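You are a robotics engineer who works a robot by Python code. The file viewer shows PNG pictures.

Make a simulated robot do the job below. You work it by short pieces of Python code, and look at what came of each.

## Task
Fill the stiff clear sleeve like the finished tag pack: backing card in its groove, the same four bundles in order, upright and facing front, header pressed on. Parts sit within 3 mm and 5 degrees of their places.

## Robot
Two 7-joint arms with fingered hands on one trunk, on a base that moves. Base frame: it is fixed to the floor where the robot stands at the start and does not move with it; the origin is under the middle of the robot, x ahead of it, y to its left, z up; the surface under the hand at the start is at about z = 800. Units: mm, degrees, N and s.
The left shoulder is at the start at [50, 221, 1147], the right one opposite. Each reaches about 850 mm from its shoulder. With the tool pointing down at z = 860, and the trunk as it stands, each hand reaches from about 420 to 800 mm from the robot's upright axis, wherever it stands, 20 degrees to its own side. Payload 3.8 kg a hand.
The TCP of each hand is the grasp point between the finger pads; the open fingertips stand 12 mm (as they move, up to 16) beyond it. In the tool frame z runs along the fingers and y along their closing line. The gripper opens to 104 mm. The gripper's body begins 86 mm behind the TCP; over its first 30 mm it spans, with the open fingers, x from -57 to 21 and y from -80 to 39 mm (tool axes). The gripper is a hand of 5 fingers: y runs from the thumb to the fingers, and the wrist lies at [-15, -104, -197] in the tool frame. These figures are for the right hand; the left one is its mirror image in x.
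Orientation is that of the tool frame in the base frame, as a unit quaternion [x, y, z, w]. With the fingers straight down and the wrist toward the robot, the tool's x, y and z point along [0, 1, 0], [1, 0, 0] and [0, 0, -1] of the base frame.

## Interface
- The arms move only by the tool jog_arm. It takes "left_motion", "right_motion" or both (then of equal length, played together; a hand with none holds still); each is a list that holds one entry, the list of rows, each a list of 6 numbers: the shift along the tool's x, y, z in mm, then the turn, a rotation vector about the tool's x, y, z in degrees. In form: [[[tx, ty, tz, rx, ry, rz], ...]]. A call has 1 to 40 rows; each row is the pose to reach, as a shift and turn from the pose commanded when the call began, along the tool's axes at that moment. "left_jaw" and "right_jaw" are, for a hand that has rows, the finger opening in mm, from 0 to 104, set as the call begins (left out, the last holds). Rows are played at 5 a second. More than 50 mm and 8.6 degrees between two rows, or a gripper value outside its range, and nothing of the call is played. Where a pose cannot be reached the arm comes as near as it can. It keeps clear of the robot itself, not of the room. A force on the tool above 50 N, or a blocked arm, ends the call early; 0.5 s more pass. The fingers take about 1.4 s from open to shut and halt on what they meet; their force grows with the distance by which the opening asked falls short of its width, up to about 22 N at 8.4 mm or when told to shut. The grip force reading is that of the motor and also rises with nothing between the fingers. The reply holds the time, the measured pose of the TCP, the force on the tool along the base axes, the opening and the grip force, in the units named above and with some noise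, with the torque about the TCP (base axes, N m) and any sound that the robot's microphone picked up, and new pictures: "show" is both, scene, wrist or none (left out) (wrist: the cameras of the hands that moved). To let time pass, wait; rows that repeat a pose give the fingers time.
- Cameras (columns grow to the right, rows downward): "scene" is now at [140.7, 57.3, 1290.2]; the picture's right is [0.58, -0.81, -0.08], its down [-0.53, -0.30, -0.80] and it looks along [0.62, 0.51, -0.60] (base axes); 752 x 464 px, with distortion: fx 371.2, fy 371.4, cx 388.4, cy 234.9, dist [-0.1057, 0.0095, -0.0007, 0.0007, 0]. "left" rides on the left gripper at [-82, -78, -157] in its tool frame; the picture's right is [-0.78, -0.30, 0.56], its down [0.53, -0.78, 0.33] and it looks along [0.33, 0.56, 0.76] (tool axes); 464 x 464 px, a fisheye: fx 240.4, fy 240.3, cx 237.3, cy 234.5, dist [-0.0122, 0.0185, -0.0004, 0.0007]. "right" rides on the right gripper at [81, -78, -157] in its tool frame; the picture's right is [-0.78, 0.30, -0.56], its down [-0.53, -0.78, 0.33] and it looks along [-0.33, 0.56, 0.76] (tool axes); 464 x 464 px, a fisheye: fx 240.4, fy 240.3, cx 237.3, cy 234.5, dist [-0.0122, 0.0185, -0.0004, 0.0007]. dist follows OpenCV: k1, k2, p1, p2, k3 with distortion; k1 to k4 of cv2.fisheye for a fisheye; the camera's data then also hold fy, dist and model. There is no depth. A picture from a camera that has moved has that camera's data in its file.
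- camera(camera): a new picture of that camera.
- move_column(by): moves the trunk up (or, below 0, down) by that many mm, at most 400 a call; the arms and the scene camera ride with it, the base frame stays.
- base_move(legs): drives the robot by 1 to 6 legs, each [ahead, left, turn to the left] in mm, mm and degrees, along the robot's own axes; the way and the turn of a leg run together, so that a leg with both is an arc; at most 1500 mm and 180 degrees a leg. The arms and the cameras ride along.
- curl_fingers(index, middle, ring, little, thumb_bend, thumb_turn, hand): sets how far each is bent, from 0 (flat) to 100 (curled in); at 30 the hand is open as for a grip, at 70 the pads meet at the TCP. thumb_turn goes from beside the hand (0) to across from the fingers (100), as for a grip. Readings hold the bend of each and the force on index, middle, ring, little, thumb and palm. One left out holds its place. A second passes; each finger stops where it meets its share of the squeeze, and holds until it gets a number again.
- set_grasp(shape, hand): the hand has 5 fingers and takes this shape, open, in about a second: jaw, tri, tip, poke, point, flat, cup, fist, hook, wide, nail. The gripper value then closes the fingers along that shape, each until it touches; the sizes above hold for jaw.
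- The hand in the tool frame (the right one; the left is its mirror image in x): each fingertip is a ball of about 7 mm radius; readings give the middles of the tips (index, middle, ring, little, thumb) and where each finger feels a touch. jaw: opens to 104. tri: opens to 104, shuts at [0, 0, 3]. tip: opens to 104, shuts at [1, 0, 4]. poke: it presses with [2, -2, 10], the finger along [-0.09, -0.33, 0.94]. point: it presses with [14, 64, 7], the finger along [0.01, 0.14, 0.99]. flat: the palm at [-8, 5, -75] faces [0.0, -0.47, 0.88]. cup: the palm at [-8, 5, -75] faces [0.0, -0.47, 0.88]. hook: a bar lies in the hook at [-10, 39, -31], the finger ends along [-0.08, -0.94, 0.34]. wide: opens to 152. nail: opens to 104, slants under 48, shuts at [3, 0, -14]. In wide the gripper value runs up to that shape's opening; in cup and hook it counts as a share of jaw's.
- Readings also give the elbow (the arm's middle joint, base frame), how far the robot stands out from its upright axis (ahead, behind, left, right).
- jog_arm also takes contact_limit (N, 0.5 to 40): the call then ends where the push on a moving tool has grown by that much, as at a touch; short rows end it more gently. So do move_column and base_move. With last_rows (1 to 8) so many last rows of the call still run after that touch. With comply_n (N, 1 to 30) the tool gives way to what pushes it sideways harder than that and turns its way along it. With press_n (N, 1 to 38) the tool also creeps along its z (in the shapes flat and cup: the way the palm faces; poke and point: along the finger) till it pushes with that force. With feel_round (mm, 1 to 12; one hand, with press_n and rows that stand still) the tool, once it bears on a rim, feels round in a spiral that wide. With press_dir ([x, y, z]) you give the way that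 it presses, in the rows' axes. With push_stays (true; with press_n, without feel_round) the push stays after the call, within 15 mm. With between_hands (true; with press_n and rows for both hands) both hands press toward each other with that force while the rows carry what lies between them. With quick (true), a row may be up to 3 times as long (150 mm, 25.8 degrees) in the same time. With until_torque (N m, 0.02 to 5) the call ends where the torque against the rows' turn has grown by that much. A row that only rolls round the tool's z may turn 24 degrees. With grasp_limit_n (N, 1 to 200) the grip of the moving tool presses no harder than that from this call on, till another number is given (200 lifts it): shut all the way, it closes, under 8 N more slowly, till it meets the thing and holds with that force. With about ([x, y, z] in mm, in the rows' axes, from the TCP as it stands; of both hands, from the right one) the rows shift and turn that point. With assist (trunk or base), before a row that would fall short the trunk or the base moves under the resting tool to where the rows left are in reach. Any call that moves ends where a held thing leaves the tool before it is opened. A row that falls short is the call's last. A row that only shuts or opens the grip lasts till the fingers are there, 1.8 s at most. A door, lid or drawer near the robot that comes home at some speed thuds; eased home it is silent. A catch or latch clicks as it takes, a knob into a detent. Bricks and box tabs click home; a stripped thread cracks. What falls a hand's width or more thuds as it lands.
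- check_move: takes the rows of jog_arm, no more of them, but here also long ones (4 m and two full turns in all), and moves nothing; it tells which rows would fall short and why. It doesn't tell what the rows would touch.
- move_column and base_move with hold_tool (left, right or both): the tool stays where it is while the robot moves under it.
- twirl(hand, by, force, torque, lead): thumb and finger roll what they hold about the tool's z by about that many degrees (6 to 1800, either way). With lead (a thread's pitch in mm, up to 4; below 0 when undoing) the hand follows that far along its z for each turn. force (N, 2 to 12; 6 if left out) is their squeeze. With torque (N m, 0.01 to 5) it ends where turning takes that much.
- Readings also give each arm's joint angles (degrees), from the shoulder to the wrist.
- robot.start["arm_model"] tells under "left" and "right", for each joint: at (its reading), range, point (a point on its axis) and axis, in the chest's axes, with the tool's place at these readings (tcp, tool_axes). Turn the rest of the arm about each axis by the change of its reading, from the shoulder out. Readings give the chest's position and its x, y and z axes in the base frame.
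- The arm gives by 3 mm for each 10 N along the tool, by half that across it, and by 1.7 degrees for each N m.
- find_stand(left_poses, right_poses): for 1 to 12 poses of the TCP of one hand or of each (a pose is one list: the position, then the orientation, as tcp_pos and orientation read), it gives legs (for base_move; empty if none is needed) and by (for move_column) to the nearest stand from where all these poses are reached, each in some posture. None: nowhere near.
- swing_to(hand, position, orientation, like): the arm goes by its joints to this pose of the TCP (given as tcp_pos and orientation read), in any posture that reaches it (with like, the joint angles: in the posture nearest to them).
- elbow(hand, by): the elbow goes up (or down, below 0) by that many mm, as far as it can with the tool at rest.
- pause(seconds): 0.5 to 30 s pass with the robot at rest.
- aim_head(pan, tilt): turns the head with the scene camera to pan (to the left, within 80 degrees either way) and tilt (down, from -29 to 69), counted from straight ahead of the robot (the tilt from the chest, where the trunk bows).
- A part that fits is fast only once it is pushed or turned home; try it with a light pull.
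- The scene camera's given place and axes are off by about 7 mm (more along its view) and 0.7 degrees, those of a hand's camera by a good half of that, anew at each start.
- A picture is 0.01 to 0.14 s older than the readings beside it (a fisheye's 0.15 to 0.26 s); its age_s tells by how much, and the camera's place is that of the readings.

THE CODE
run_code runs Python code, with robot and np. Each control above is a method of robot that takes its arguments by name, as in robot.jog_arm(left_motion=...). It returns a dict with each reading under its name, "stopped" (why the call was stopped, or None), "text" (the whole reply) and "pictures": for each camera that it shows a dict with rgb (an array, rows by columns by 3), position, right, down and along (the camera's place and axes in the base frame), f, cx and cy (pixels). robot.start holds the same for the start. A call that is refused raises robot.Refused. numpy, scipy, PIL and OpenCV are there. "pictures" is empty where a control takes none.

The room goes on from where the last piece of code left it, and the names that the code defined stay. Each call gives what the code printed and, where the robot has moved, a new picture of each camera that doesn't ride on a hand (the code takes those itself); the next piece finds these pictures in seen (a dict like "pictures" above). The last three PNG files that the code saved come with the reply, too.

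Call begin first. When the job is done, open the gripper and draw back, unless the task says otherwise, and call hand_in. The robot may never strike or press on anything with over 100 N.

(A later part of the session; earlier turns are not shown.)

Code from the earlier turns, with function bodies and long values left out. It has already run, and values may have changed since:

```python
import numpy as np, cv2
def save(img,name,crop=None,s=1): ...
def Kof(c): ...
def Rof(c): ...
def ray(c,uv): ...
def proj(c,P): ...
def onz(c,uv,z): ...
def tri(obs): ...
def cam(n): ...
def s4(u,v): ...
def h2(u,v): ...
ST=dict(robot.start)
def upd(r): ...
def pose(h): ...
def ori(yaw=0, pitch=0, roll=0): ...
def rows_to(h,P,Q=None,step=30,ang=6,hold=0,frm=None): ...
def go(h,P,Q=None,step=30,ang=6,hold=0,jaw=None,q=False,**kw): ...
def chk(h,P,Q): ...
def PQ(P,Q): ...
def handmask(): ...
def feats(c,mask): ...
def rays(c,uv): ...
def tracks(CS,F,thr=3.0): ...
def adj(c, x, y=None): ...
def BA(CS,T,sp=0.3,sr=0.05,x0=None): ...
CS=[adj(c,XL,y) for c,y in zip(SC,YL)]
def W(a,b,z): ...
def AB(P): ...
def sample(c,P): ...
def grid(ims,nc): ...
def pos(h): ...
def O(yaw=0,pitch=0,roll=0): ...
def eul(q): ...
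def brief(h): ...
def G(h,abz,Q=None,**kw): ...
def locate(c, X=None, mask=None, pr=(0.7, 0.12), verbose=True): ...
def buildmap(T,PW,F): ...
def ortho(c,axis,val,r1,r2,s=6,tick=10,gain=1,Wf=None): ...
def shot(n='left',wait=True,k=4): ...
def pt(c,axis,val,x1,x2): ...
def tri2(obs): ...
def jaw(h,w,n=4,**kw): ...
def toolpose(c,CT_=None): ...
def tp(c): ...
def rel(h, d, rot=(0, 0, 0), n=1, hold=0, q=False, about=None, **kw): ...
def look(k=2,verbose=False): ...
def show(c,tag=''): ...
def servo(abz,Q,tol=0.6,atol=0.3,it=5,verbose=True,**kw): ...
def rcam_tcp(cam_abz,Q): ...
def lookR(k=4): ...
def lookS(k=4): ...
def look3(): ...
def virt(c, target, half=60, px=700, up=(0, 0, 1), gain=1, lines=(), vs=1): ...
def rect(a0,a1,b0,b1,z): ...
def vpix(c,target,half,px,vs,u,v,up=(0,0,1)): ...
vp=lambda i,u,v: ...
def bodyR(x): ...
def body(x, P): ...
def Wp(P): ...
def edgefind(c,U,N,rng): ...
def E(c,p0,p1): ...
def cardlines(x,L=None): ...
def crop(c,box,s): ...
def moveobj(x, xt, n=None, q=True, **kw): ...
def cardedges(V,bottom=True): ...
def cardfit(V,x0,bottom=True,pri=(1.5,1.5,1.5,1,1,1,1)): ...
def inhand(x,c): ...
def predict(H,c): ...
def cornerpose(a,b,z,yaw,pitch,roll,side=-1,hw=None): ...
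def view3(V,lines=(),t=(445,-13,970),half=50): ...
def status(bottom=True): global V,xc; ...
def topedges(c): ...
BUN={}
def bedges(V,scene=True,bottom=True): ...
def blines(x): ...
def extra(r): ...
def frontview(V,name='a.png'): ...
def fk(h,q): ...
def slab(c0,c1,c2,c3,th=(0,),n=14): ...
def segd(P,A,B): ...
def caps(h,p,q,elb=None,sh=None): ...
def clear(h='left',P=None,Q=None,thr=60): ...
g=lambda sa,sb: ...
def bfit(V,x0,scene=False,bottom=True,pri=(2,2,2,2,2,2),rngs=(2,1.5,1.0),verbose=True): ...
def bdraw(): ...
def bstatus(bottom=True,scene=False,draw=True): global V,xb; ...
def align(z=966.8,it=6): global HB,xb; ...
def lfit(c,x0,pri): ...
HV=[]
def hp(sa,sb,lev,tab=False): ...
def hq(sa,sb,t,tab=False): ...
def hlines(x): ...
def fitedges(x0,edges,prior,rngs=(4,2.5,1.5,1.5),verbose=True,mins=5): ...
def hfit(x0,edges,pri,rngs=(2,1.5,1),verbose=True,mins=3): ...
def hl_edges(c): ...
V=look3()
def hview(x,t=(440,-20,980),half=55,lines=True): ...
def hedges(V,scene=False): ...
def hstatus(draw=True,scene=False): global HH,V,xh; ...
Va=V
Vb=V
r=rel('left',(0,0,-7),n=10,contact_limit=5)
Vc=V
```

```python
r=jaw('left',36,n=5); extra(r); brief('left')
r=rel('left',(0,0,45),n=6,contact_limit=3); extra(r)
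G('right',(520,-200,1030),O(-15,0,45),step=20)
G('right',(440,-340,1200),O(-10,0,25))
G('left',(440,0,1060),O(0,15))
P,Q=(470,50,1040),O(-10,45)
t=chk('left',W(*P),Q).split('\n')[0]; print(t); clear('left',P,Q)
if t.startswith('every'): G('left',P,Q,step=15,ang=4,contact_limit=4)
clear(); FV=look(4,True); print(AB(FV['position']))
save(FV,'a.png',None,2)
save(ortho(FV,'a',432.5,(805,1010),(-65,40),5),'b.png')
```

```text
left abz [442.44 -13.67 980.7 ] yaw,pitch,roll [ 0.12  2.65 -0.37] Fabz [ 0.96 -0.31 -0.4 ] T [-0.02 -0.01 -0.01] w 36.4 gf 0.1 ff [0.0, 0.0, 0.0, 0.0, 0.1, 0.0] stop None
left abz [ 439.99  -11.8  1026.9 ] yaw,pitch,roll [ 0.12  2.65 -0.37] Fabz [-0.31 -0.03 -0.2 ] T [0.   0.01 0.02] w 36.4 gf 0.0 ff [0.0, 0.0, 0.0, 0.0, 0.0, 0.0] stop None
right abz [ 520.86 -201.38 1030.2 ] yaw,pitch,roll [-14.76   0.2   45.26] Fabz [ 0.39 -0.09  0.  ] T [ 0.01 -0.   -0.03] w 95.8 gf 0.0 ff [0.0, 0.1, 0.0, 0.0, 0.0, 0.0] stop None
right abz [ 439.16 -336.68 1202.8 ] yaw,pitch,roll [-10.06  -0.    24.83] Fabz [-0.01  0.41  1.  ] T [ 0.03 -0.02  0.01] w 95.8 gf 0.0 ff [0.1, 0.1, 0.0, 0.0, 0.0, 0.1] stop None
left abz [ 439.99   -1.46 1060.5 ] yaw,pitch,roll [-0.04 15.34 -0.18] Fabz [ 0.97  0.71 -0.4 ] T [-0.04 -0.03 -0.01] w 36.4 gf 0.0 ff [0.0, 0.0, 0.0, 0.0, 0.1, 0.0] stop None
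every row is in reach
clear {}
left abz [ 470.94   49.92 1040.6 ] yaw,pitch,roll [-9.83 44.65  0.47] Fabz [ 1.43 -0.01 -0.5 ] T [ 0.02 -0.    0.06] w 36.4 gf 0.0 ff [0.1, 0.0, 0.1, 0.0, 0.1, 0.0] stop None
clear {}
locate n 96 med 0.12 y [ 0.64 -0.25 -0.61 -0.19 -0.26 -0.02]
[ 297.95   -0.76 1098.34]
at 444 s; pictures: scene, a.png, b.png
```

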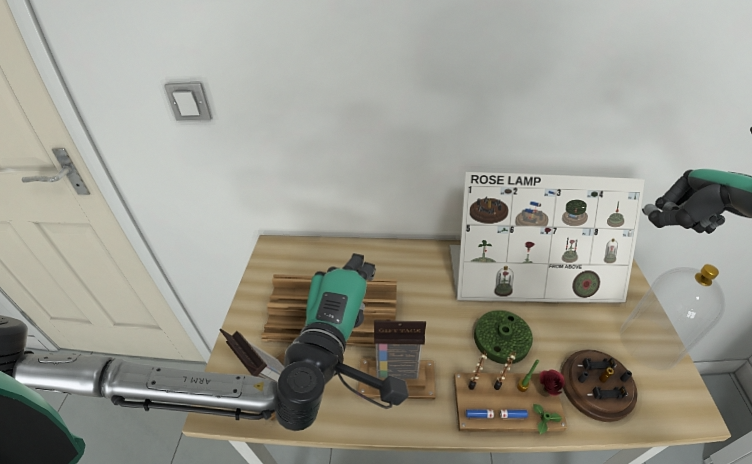

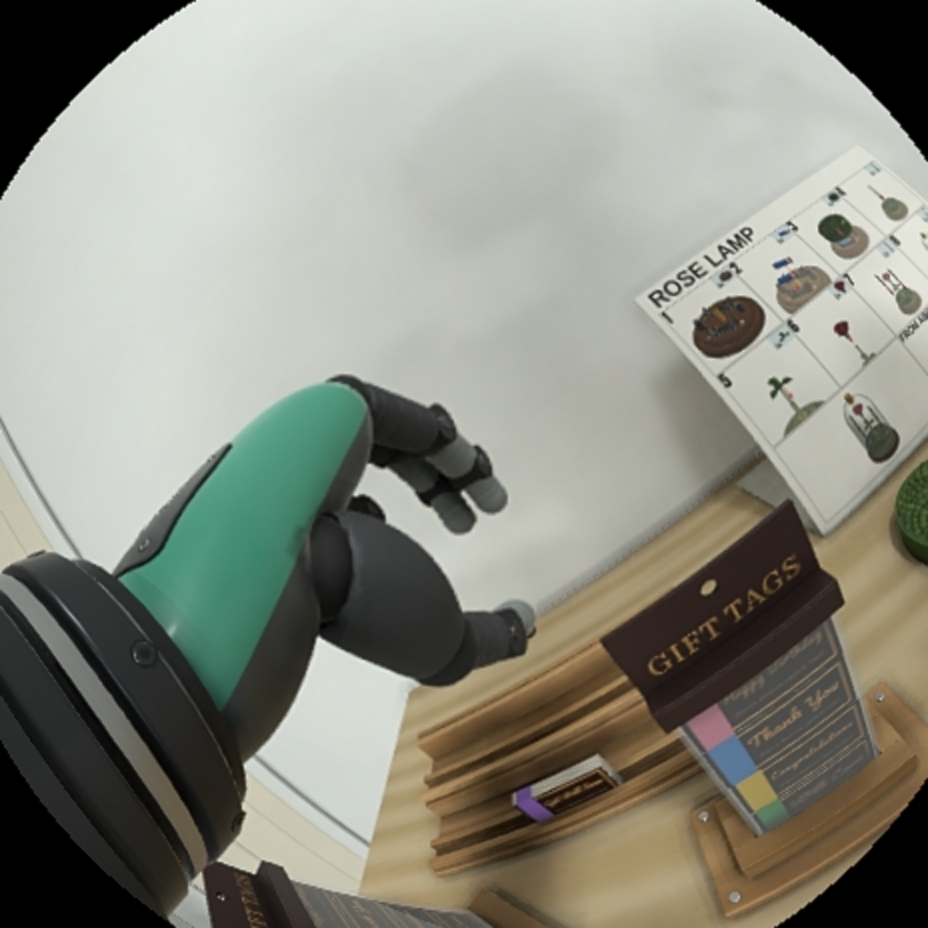

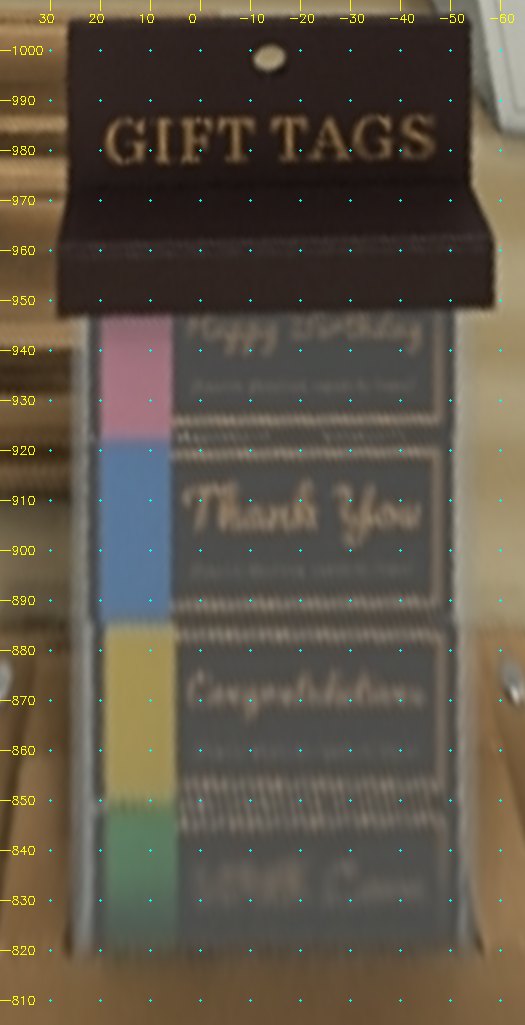

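```python
G('left',(450,80,1110),O(0,15),step=20)
G('left',(470,330,1170),O(0,5),jaw=104); clear()
r=upd(robot.set_grasp(shape='jaw',hand='right')); r=upd(robot.set_grasp(shape='jaw',hand='left')); brief('left'); brief('right')
def blob(c,uv,kind,rad=9):
    im=np.asarray(c['rgb'],float); y,x=np.mgrid[:464,:464]; m=np.hypot(x-uv[0],y-uv[1])<rad
    w={'blue':(im[...,2]-im[...,0]-25),'yellow':(im[...,0]-im[...,2]-55)*(im[...,1]>0.83*im[...,0]),'hole':im.mean(2)-100}[kind].clip(0,15 if kind!='hole' else 200)*m
    return (c,np.array([(w*x).sum(),(w*y).sum()])/w.sum())
Bc=tri2([blob(CS[i],h2(*u),'blue',16) for i,u in((1,(640,850)),(2,(573,860)),(3,(523,806)),(4,(402,769)))])
Yc=tri2([blob(CS[i],h2(*u),'yellow',14) for i,u in((1,(661,819)),(2,(603,838)),(3,(551,783)),(4,(436,752)))])
Hc=tri2([blob(CS[i],h2(*u),'hole',4) for i,u in((2,(452,889)),(3,(404,855)),(4,(283,797)))])
print(Bc,Yc,Hc)
up=Bc[0]-Yc[0]; print('pitch',np.linalg.norm(up)); up/=np.linalg.norm(up); print('up',up,'hole above blue',(Hc[0]-Bc[0])@up,'3D',np.linalg.norm(Hc[0]-Bc[0]))
print('mine 3D',np.linalg.norm(np.array([440.7,-13.7,953.3+40])-[432.5,12.8,904]))
SF=lookS(); save(SF,'a.png',(170,230,470,430),4)
print('purple now',fitedges(BUN['purple'],topedges(FV)+topedges(HV[0]),[2,2,.3,1,.1,.1,.1,.1],rngs=(2,1.2),verbose=False)[:4],'before',BUN['purple'][:4])
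```

```text
left abz [ 449.93   80.29 1111.2 ] yaw,pitch,roll [-0.21 15.26 -0.23] Fabz [ 0.41  0.01 -0.2 ] T [ 0.    0.   -0.02] w 36.4 gf 0.1 ff [0.0, 0.0, 0.0, 0.1, 0.0, 0.1] stop None
left abz [ 469.99  330.46 1166.8 ] yaw,pitch,roll [-0.03  4.89 -0.04] Fabz [-0.18 -0.37 -0.5 ] T [ 0.01 -0.01  0.01] w 96.6 gf 0.0 ff [0.0, 0.0, 0.0, 0.0, 0.1, 0.1] stop None
clear {}
left abz [ 470.22  330.11 1166.6 ] yaw,pitch,roll [-0.03  4.89 -0.04] Fabz [ 0.29 -0.06 -0.2 ] T [-0.03 -0.01  0.02] w 97.0 gf 0.1 ff [0.0, 0.0, 0.1, 0.0, 0.0, 0.1] stop None
right abz [ 440.05 -335.85 1203.6 ] yaw,pitch,roll [-10.1   -0.18  24.99] Fabz [-0.87 -0.22 -0.3 ] T [ 0.   -0.04 -0.01] w 96.6 gf 0.1 ff [0.0, 0.0, 0.0, 0.1, 0.0, 0.0] stop None
(array([395.08, 203.42, 908.25]), [[0.0, -0.1], [-0.1, 0.0], [0.1, 0.0], [-0.0, 0.0]]) (array([403.7 , 195.44, 872.37]), [[-0.0, 0.0], [0.1, -0.0], [-0.1, 0.1], [0.0, -0.0]]) (array([388.01, 246.7 , 988.22]), [[0.0, 0.0], [-0.1, -0.1], [0.0, 0.1]])
pitch 37.749290732465305
up [-0.23  0.21  0.95] hole above blue 86.76892367873795 3D 91.20300349208667
mine 3D 93.50925087925789
purple now [534.16 137.2  843.37  -0.28] before [533.92 136.86 843.66  -0.32]
at 451 s; pictures: scene, a.png
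```

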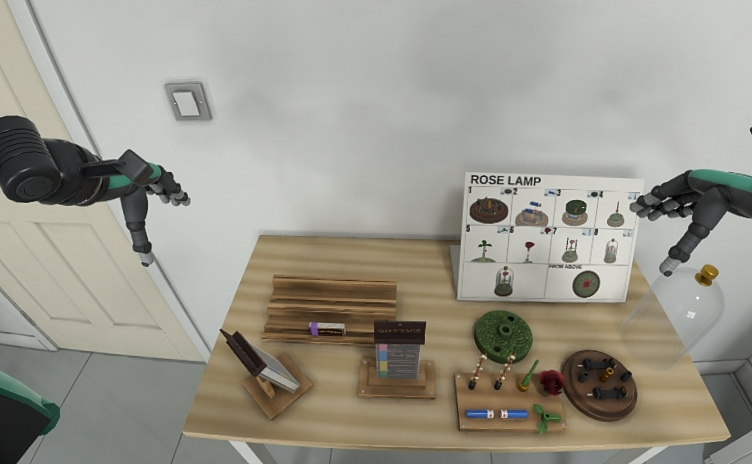

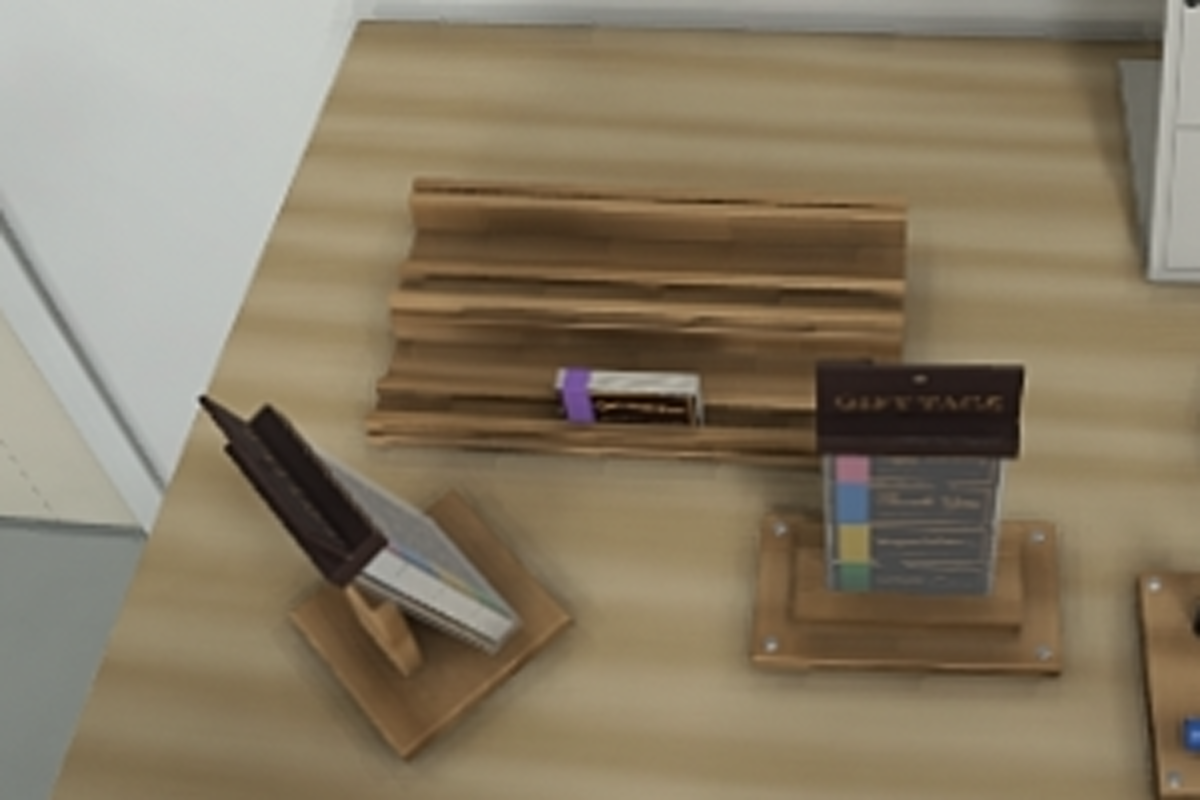

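Request:
hand_in()

```text
Handed in.
```

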